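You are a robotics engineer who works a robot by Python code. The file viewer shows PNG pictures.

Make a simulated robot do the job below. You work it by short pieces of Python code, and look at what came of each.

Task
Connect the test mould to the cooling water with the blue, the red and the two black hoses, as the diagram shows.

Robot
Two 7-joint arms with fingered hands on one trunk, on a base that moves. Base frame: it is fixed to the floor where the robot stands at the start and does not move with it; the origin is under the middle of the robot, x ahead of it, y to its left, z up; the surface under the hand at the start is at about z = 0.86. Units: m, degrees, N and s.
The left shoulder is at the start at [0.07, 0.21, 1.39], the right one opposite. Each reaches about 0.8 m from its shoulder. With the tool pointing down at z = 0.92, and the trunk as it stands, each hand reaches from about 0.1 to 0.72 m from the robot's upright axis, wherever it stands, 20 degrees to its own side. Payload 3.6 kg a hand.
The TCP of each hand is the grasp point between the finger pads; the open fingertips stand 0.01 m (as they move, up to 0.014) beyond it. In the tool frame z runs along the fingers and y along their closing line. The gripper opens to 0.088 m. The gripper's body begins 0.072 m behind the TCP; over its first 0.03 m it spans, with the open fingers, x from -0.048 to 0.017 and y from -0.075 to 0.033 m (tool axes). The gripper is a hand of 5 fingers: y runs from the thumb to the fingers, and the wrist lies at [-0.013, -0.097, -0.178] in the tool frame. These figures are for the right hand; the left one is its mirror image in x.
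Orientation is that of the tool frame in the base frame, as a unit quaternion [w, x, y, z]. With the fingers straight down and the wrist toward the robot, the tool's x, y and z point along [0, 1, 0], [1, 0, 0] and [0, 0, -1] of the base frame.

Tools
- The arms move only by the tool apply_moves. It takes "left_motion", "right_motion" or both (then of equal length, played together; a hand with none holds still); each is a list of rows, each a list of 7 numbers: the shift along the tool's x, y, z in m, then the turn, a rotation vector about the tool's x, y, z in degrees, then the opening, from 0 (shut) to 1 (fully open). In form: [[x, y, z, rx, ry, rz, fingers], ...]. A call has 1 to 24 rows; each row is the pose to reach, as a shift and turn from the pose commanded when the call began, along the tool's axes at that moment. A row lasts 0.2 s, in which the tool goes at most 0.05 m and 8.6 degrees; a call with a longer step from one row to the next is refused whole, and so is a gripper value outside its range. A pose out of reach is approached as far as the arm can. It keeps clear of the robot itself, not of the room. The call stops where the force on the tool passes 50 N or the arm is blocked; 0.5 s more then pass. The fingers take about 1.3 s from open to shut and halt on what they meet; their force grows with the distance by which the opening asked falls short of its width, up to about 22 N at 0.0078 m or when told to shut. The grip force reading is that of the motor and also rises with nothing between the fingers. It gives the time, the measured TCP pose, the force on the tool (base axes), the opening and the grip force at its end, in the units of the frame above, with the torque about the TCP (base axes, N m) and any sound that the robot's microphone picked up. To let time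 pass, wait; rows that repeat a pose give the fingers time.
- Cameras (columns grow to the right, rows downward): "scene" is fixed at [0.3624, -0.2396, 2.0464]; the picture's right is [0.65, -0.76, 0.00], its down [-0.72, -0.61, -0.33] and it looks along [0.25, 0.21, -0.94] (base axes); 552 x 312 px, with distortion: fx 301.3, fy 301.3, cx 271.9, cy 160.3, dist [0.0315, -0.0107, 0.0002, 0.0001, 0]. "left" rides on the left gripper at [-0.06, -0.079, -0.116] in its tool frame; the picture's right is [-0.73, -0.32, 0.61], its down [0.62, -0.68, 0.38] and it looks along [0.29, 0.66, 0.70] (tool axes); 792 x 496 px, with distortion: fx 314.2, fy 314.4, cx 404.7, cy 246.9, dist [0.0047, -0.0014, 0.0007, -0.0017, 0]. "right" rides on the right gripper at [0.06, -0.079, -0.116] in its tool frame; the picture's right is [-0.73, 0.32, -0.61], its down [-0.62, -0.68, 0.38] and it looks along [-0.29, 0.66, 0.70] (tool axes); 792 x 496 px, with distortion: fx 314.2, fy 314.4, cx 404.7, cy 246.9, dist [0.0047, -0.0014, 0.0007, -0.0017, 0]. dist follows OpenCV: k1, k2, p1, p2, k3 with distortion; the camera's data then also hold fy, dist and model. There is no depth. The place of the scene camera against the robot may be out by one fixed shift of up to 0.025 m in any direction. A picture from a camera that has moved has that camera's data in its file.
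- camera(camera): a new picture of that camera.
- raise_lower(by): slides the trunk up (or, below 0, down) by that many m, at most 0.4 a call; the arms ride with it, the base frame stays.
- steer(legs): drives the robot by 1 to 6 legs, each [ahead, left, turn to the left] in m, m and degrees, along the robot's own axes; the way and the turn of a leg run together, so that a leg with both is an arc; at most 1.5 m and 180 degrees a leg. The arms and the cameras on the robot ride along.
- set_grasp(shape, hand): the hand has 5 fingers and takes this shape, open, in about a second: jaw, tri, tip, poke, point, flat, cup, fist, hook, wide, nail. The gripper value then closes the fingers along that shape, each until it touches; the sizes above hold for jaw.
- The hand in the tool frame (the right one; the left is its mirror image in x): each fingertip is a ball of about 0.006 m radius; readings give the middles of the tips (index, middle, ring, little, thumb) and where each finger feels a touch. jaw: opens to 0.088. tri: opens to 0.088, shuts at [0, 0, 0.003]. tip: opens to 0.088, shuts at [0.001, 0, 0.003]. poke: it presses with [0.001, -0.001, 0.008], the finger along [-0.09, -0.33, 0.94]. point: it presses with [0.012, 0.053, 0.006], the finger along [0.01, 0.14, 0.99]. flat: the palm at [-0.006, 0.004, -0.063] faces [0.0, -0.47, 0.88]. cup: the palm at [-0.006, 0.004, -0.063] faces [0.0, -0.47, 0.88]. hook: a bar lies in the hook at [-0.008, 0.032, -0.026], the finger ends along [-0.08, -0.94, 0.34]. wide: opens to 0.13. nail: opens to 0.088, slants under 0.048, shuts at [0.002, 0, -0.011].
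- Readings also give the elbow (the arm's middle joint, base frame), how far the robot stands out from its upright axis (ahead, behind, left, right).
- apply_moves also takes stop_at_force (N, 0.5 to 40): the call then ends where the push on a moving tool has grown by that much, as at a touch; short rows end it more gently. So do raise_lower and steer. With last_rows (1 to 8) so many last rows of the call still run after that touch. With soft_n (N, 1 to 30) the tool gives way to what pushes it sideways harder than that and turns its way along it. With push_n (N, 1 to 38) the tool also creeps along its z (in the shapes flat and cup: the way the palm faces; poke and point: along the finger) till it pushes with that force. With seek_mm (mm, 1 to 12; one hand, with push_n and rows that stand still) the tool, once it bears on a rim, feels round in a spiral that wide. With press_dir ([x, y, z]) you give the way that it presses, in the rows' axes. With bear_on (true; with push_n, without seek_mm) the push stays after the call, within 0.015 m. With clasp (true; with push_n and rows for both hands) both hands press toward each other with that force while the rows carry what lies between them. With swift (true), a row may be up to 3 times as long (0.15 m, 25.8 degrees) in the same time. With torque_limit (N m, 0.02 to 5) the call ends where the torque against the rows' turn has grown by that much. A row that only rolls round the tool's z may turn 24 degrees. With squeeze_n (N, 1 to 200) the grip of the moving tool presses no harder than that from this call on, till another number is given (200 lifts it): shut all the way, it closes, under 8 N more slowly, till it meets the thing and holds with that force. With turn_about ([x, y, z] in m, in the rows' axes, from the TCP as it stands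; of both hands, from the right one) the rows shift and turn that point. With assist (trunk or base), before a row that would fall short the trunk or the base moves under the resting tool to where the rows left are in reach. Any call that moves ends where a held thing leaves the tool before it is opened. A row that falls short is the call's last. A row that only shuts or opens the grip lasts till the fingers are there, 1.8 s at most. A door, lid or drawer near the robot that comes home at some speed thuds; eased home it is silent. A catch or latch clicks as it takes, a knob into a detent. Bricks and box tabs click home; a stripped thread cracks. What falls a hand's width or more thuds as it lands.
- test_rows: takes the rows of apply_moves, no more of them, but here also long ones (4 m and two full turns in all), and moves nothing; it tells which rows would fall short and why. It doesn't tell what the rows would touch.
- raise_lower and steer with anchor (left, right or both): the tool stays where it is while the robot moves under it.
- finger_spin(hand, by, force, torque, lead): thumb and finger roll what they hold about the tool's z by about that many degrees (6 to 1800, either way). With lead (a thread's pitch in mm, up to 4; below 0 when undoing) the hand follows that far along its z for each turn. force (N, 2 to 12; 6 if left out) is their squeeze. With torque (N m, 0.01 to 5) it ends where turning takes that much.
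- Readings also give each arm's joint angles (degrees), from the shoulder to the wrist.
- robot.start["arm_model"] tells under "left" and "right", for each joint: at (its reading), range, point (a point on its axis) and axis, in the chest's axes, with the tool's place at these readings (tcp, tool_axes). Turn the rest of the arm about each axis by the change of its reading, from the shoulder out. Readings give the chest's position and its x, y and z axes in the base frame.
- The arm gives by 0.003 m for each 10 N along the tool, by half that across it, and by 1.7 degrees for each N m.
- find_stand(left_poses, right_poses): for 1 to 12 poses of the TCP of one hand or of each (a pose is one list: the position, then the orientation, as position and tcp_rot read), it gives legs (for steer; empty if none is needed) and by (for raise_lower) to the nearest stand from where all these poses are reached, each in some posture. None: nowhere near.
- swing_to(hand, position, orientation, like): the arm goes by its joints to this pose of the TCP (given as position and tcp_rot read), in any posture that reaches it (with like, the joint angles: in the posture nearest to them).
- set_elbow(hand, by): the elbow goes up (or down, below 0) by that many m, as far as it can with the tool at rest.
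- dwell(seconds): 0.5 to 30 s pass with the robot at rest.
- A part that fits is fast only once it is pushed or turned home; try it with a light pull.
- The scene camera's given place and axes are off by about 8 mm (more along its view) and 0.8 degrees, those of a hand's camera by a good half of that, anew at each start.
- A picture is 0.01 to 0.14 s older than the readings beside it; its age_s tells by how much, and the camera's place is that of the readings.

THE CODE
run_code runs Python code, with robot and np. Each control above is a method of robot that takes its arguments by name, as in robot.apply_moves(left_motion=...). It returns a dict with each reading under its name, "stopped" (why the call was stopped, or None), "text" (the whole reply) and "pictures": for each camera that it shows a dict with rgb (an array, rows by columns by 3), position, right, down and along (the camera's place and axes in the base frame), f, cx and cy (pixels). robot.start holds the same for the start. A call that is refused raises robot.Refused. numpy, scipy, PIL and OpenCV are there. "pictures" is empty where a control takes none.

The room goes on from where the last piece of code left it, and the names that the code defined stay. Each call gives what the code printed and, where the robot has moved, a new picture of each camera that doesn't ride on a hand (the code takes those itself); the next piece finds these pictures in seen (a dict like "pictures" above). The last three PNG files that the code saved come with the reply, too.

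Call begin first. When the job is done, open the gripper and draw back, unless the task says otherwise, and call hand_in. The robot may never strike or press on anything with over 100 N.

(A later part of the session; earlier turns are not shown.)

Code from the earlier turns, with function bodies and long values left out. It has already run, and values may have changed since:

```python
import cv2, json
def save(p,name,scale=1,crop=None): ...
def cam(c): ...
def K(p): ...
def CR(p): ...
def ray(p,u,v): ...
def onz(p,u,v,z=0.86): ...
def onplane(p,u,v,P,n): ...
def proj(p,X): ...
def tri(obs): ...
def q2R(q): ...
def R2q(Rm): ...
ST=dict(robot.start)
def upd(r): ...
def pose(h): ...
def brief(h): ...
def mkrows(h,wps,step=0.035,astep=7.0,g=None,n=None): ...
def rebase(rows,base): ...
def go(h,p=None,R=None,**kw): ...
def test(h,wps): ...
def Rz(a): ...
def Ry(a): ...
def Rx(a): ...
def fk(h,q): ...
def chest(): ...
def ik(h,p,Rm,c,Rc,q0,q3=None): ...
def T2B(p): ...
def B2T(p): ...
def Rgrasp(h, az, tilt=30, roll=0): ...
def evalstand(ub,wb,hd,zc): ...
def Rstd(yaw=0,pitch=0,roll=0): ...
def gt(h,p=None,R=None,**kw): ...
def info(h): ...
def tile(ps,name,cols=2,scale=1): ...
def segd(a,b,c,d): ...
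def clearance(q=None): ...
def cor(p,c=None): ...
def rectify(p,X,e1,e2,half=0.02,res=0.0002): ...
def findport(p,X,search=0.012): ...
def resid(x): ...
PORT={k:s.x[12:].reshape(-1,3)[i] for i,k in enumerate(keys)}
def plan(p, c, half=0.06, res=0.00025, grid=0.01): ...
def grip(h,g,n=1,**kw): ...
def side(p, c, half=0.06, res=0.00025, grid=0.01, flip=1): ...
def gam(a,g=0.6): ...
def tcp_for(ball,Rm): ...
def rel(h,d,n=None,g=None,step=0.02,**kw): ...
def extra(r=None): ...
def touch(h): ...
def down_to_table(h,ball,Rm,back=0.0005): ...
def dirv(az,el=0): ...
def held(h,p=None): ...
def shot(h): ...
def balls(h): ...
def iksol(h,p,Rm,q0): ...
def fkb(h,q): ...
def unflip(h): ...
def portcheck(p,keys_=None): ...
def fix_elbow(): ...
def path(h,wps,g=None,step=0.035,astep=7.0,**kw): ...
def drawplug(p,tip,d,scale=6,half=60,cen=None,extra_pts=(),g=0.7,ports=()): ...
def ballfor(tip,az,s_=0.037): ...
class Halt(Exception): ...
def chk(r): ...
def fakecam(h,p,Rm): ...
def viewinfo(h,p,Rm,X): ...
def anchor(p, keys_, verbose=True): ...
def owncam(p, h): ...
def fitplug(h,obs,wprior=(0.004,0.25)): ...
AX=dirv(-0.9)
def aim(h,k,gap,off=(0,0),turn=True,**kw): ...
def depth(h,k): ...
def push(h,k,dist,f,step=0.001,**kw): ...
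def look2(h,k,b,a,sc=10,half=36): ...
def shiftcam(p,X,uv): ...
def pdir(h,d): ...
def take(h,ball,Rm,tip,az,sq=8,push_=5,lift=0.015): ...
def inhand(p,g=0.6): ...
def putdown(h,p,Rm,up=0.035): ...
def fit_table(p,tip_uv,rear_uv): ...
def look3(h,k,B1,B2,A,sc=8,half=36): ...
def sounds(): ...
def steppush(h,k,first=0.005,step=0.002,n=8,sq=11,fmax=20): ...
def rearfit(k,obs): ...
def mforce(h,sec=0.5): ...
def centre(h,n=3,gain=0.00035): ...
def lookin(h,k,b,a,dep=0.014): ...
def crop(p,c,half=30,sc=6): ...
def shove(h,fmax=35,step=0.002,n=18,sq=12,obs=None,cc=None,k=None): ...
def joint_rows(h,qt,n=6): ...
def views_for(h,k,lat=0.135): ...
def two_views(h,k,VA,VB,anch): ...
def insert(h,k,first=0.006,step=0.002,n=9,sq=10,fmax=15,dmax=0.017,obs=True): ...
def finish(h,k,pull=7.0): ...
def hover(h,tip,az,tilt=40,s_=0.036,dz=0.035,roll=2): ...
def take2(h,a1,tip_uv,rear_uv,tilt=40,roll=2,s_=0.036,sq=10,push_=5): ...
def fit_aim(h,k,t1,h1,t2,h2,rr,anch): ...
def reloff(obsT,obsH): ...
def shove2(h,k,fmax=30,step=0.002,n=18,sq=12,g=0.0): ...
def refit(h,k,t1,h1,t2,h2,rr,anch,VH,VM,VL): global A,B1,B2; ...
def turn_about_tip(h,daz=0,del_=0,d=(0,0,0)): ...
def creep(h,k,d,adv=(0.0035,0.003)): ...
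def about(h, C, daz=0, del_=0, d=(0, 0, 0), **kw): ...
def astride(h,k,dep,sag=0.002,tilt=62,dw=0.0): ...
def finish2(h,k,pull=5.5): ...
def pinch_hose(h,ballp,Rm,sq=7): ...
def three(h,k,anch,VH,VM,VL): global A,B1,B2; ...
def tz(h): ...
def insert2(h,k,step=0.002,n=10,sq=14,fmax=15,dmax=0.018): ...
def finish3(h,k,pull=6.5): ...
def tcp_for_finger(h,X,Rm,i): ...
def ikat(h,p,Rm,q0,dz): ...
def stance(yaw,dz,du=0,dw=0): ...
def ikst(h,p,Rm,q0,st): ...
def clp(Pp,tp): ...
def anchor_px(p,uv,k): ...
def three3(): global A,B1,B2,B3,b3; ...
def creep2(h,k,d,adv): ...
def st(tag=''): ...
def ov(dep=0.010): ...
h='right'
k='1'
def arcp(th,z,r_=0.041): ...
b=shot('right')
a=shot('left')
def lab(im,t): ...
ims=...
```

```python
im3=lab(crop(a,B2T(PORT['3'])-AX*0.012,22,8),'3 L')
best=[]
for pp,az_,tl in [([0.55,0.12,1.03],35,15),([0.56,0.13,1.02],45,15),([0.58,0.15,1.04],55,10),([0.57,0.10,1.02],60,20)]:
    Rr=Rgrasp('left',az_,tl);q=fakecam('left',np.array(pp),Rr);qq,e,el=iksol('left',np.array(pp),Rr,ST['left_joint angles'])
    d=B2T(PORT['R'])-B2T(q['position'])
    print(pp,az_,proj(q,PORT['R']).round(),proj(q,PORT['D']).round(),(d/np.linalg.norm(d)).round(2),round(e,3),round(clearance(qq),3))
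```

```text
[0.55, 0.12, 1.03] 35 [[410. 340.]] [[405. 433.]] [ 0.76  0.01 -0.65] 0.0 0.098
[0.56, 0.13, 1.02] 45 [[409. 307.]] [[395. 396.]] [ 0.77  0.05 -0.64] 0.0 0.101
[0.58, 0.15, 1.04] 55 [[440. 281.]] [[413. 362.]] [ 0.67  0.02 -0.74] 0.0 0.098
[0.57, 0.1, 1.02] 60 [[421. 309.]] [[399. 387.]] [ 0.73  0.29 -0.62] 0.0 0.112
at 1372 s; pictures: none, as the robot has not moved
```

```python
chk(gt('left',[0.58,0.04,1.08],Rgrasp('left',12,20,0),step=0.02));print(clearance())
upd(robot.set_elbow(hand='left',by=-0.08));print(clearance())
chk(gt('left',[0.45,0.17,1.08],Rgrasp('left',40,30,0),step=0.025));print(clearance())
chk(gt('right',[0.56,-0.30,1.09],Rgrasp('right',-8,18,0),step=0.03))
chk(gt('right',[0.58,-0.02,1.07],Rgrasp('right',-8,22,0),step=0.03))
chk(gt('right',[0.595,0.0,1.02],Rgrasp('right',-8,22,0),step=0.02))
b=shot('right')
tile([lab(crop(b,B2T(PORT[x])-AX*0.012,22,9),x) for x in 'RD']+[cv2.resize(im3,(396,396))],'a.png',3);save(b,'b.png')
```

```text
left T [0.5815 0.0387 1.0795] elb [0.25 0.25 1.26] F [ 0.4 -0.   0.4] w 0.0284 gf 0.1 j [67, 44, -73, 89, 91, -52, -59]
0.1095855502176524
0.1479214826839747
left T [0.4509 0.1721 1.0802] elb [0.06 0.32 1.26] F [-0.9  0.9  0.4] w 0.0284 gf 0.1 j [16, 73, -29, 124, 56, -44, -24]
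0.12432674175041307
right T [ 0.5633 -0.2992  1.0917] elb [ 0.31 -0.6   1.2 ] F [-0.2 -0.6  0.1] w 0.0289 gf 0.0 j [36, 54, -37, 114, 70, -64, -36]
right T [ 0.5782 -0.0191  1.0715] elb [ 0.39 -0.37  1.18] F [ 0.5 -0.2  0.9] w 0.0289 gf 0.1 j [53, 9, -59, 85, 40, -66, -18]
right T [ 0.5959 -0.0012  1.0179] elb [ 0.38 -0.35  1.17] F [ 0.1  0.4 -1. ] w 0.0289 gf 0.0 j [52, 4, -60, 73, 38, -56, -23]
at 1387 s; pictures: scene, a.png, b.png
```

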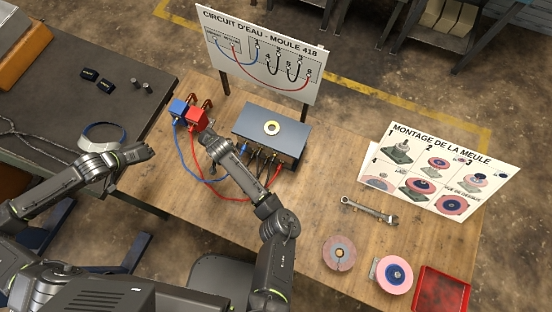

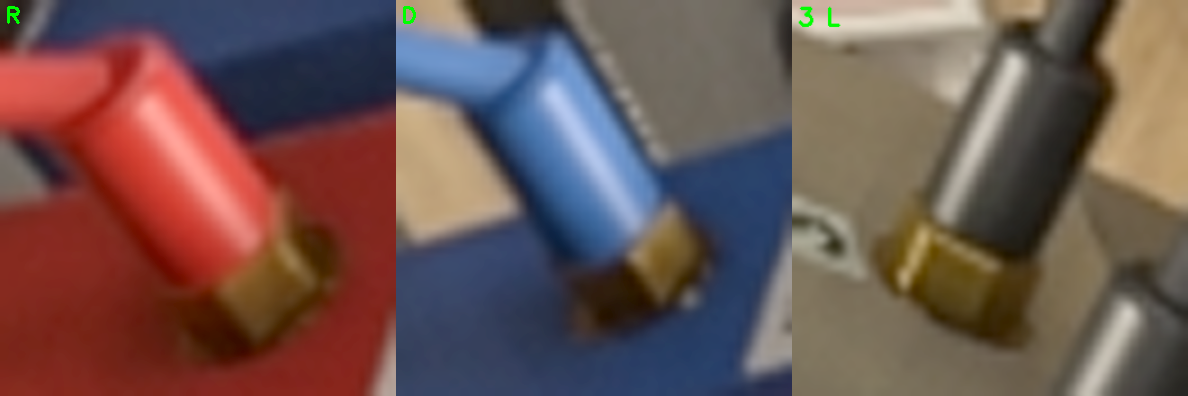

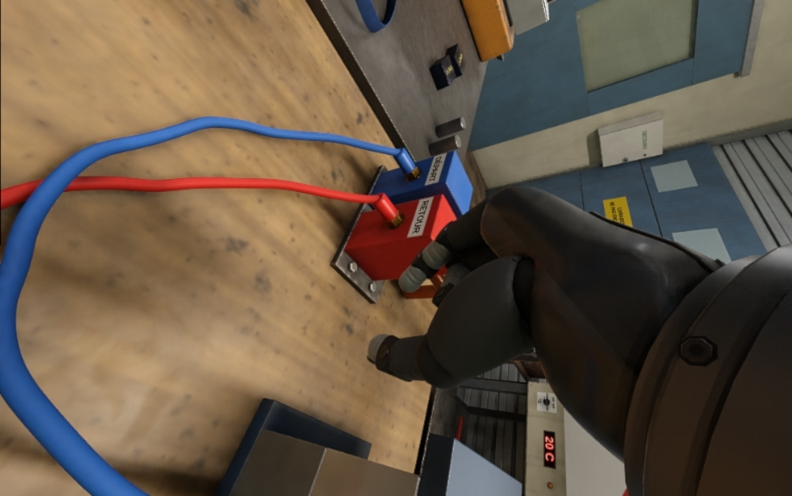

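```python
chk(gt('right',[0.56,-0.04,1.10],Rgrasp('right',-8,22,0),step=0.025))
chk(gt('right',[0.44,-0.38,1.10],Rgrasp('right',-5,25,0),step=0.03))
upd(robot.set_elbow(hand='left',by=-0.1));print(clearance())
chk(gt('left',[0.40,0.13,1.10],Rgrasp('left',35,30,0),step=0.025));print(clearance())
grip('left',1.0,squeeze_n=200);grip('right',1.0,squeeze_n=200)
upd(robot.dwell(seconds=3));print(sounds());info('left');info('right');touch('left');touch('right')
sc=robot.camera(camera='scene')['pictures']['scene']
s0=robot.start['pictures']['scene']['rgb']
tile([cv2.resize(x,None,fx=2.3,fy=2.3,interpolation=cv2.INTER_CUBIC) for x in (s0,sc['rgb'])],'a.png',1)
```

```text
right T [ 0.5591 -0.0387  1.1007] elb [ 0.4  -0.4   1.19] F [-0.1 -0.4 -0.5] w 0.0289 gf 0.0 j [57, 14, -62, 95, 42, -69, -12]
right T [ 0.4407 -0.3838  1.0994] elb [ 0.2  -0.69  1.37] F [ 0.1 -0.2 -0.5] w 0.0289 gf 0.0 j [27, 97, -50, 140, 72, -27, -33]
0.14513550395917396
left T [0.3991 0.1301 1.1   ] elb [0.02 0.27 1.17] F [ 0.5 -0.5  0.7] w 0.0284 gf 0.1 j [-8, 54, 3, 137, 55, -65, -37]
0.1571903005538523
[]
left T [0.399  0.1301 1.1001] elb [0.02 0.27 1.17] F [-0.6 -1.5 -0.2] w 0.0837 gf 0.0 j [-8, 54, 3, 137, 55, -65, -37]
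right T [ 0.441  -0.3814  1.0999] elb [ 0.2  -0.69  1.37] F [-0.4 -0.2  0.2] w 0.0748 gf 0.0 j [27, 96, -50, 140, 72, -28, -32]
    tips [[0.2, 50.0, 2.6], [6.3, -3.5, -39.6], [-0.5, -49.8, 1.3]] w 0.0837 gf 0.0
    tips [[0.1, 49.3, 0.9], [-7.0, -2.7, -39.4], [-0.4, -50.4, 1.3]] w 0.0748 gf 0.0
at 1409 s; pictures: scene, a.png
```

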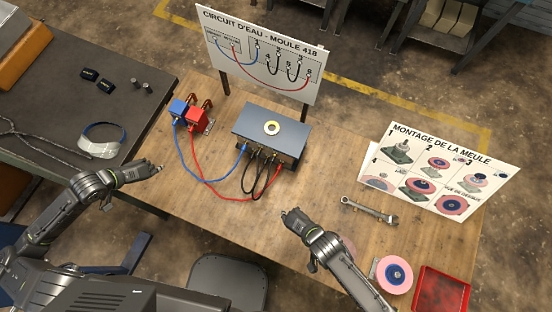

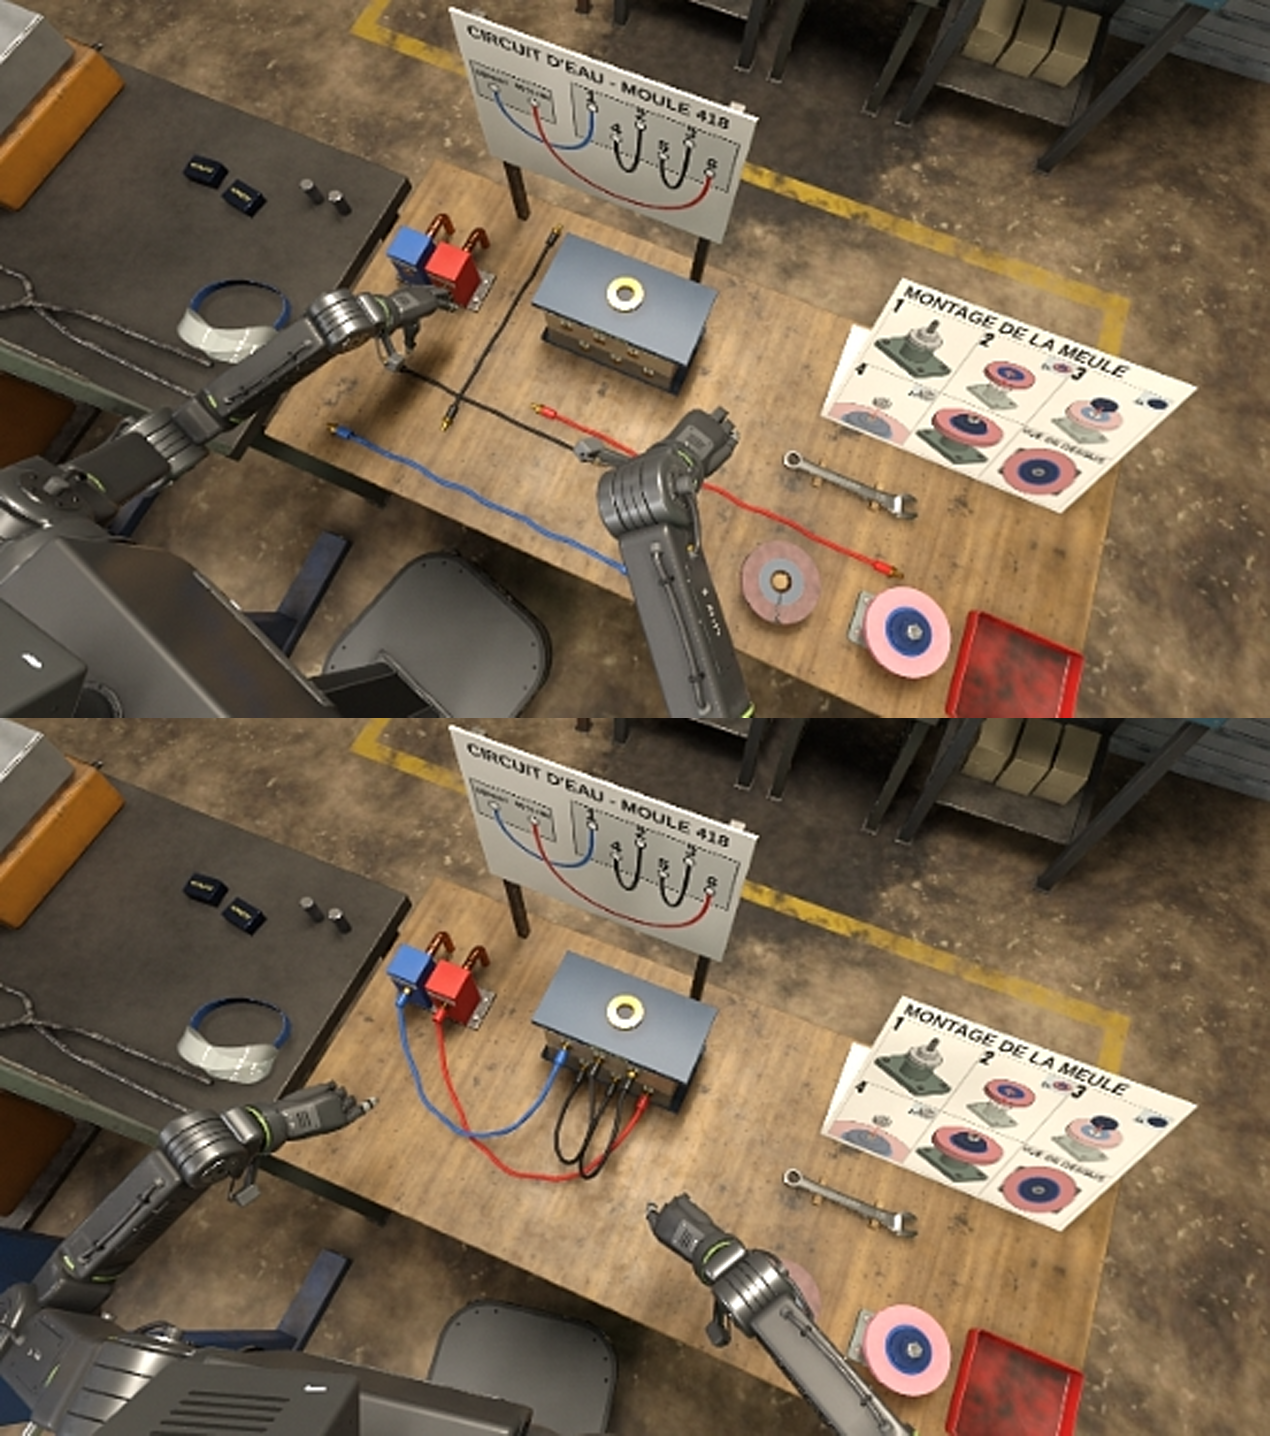

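Request:
hand_in()

```text
Handed in.
```

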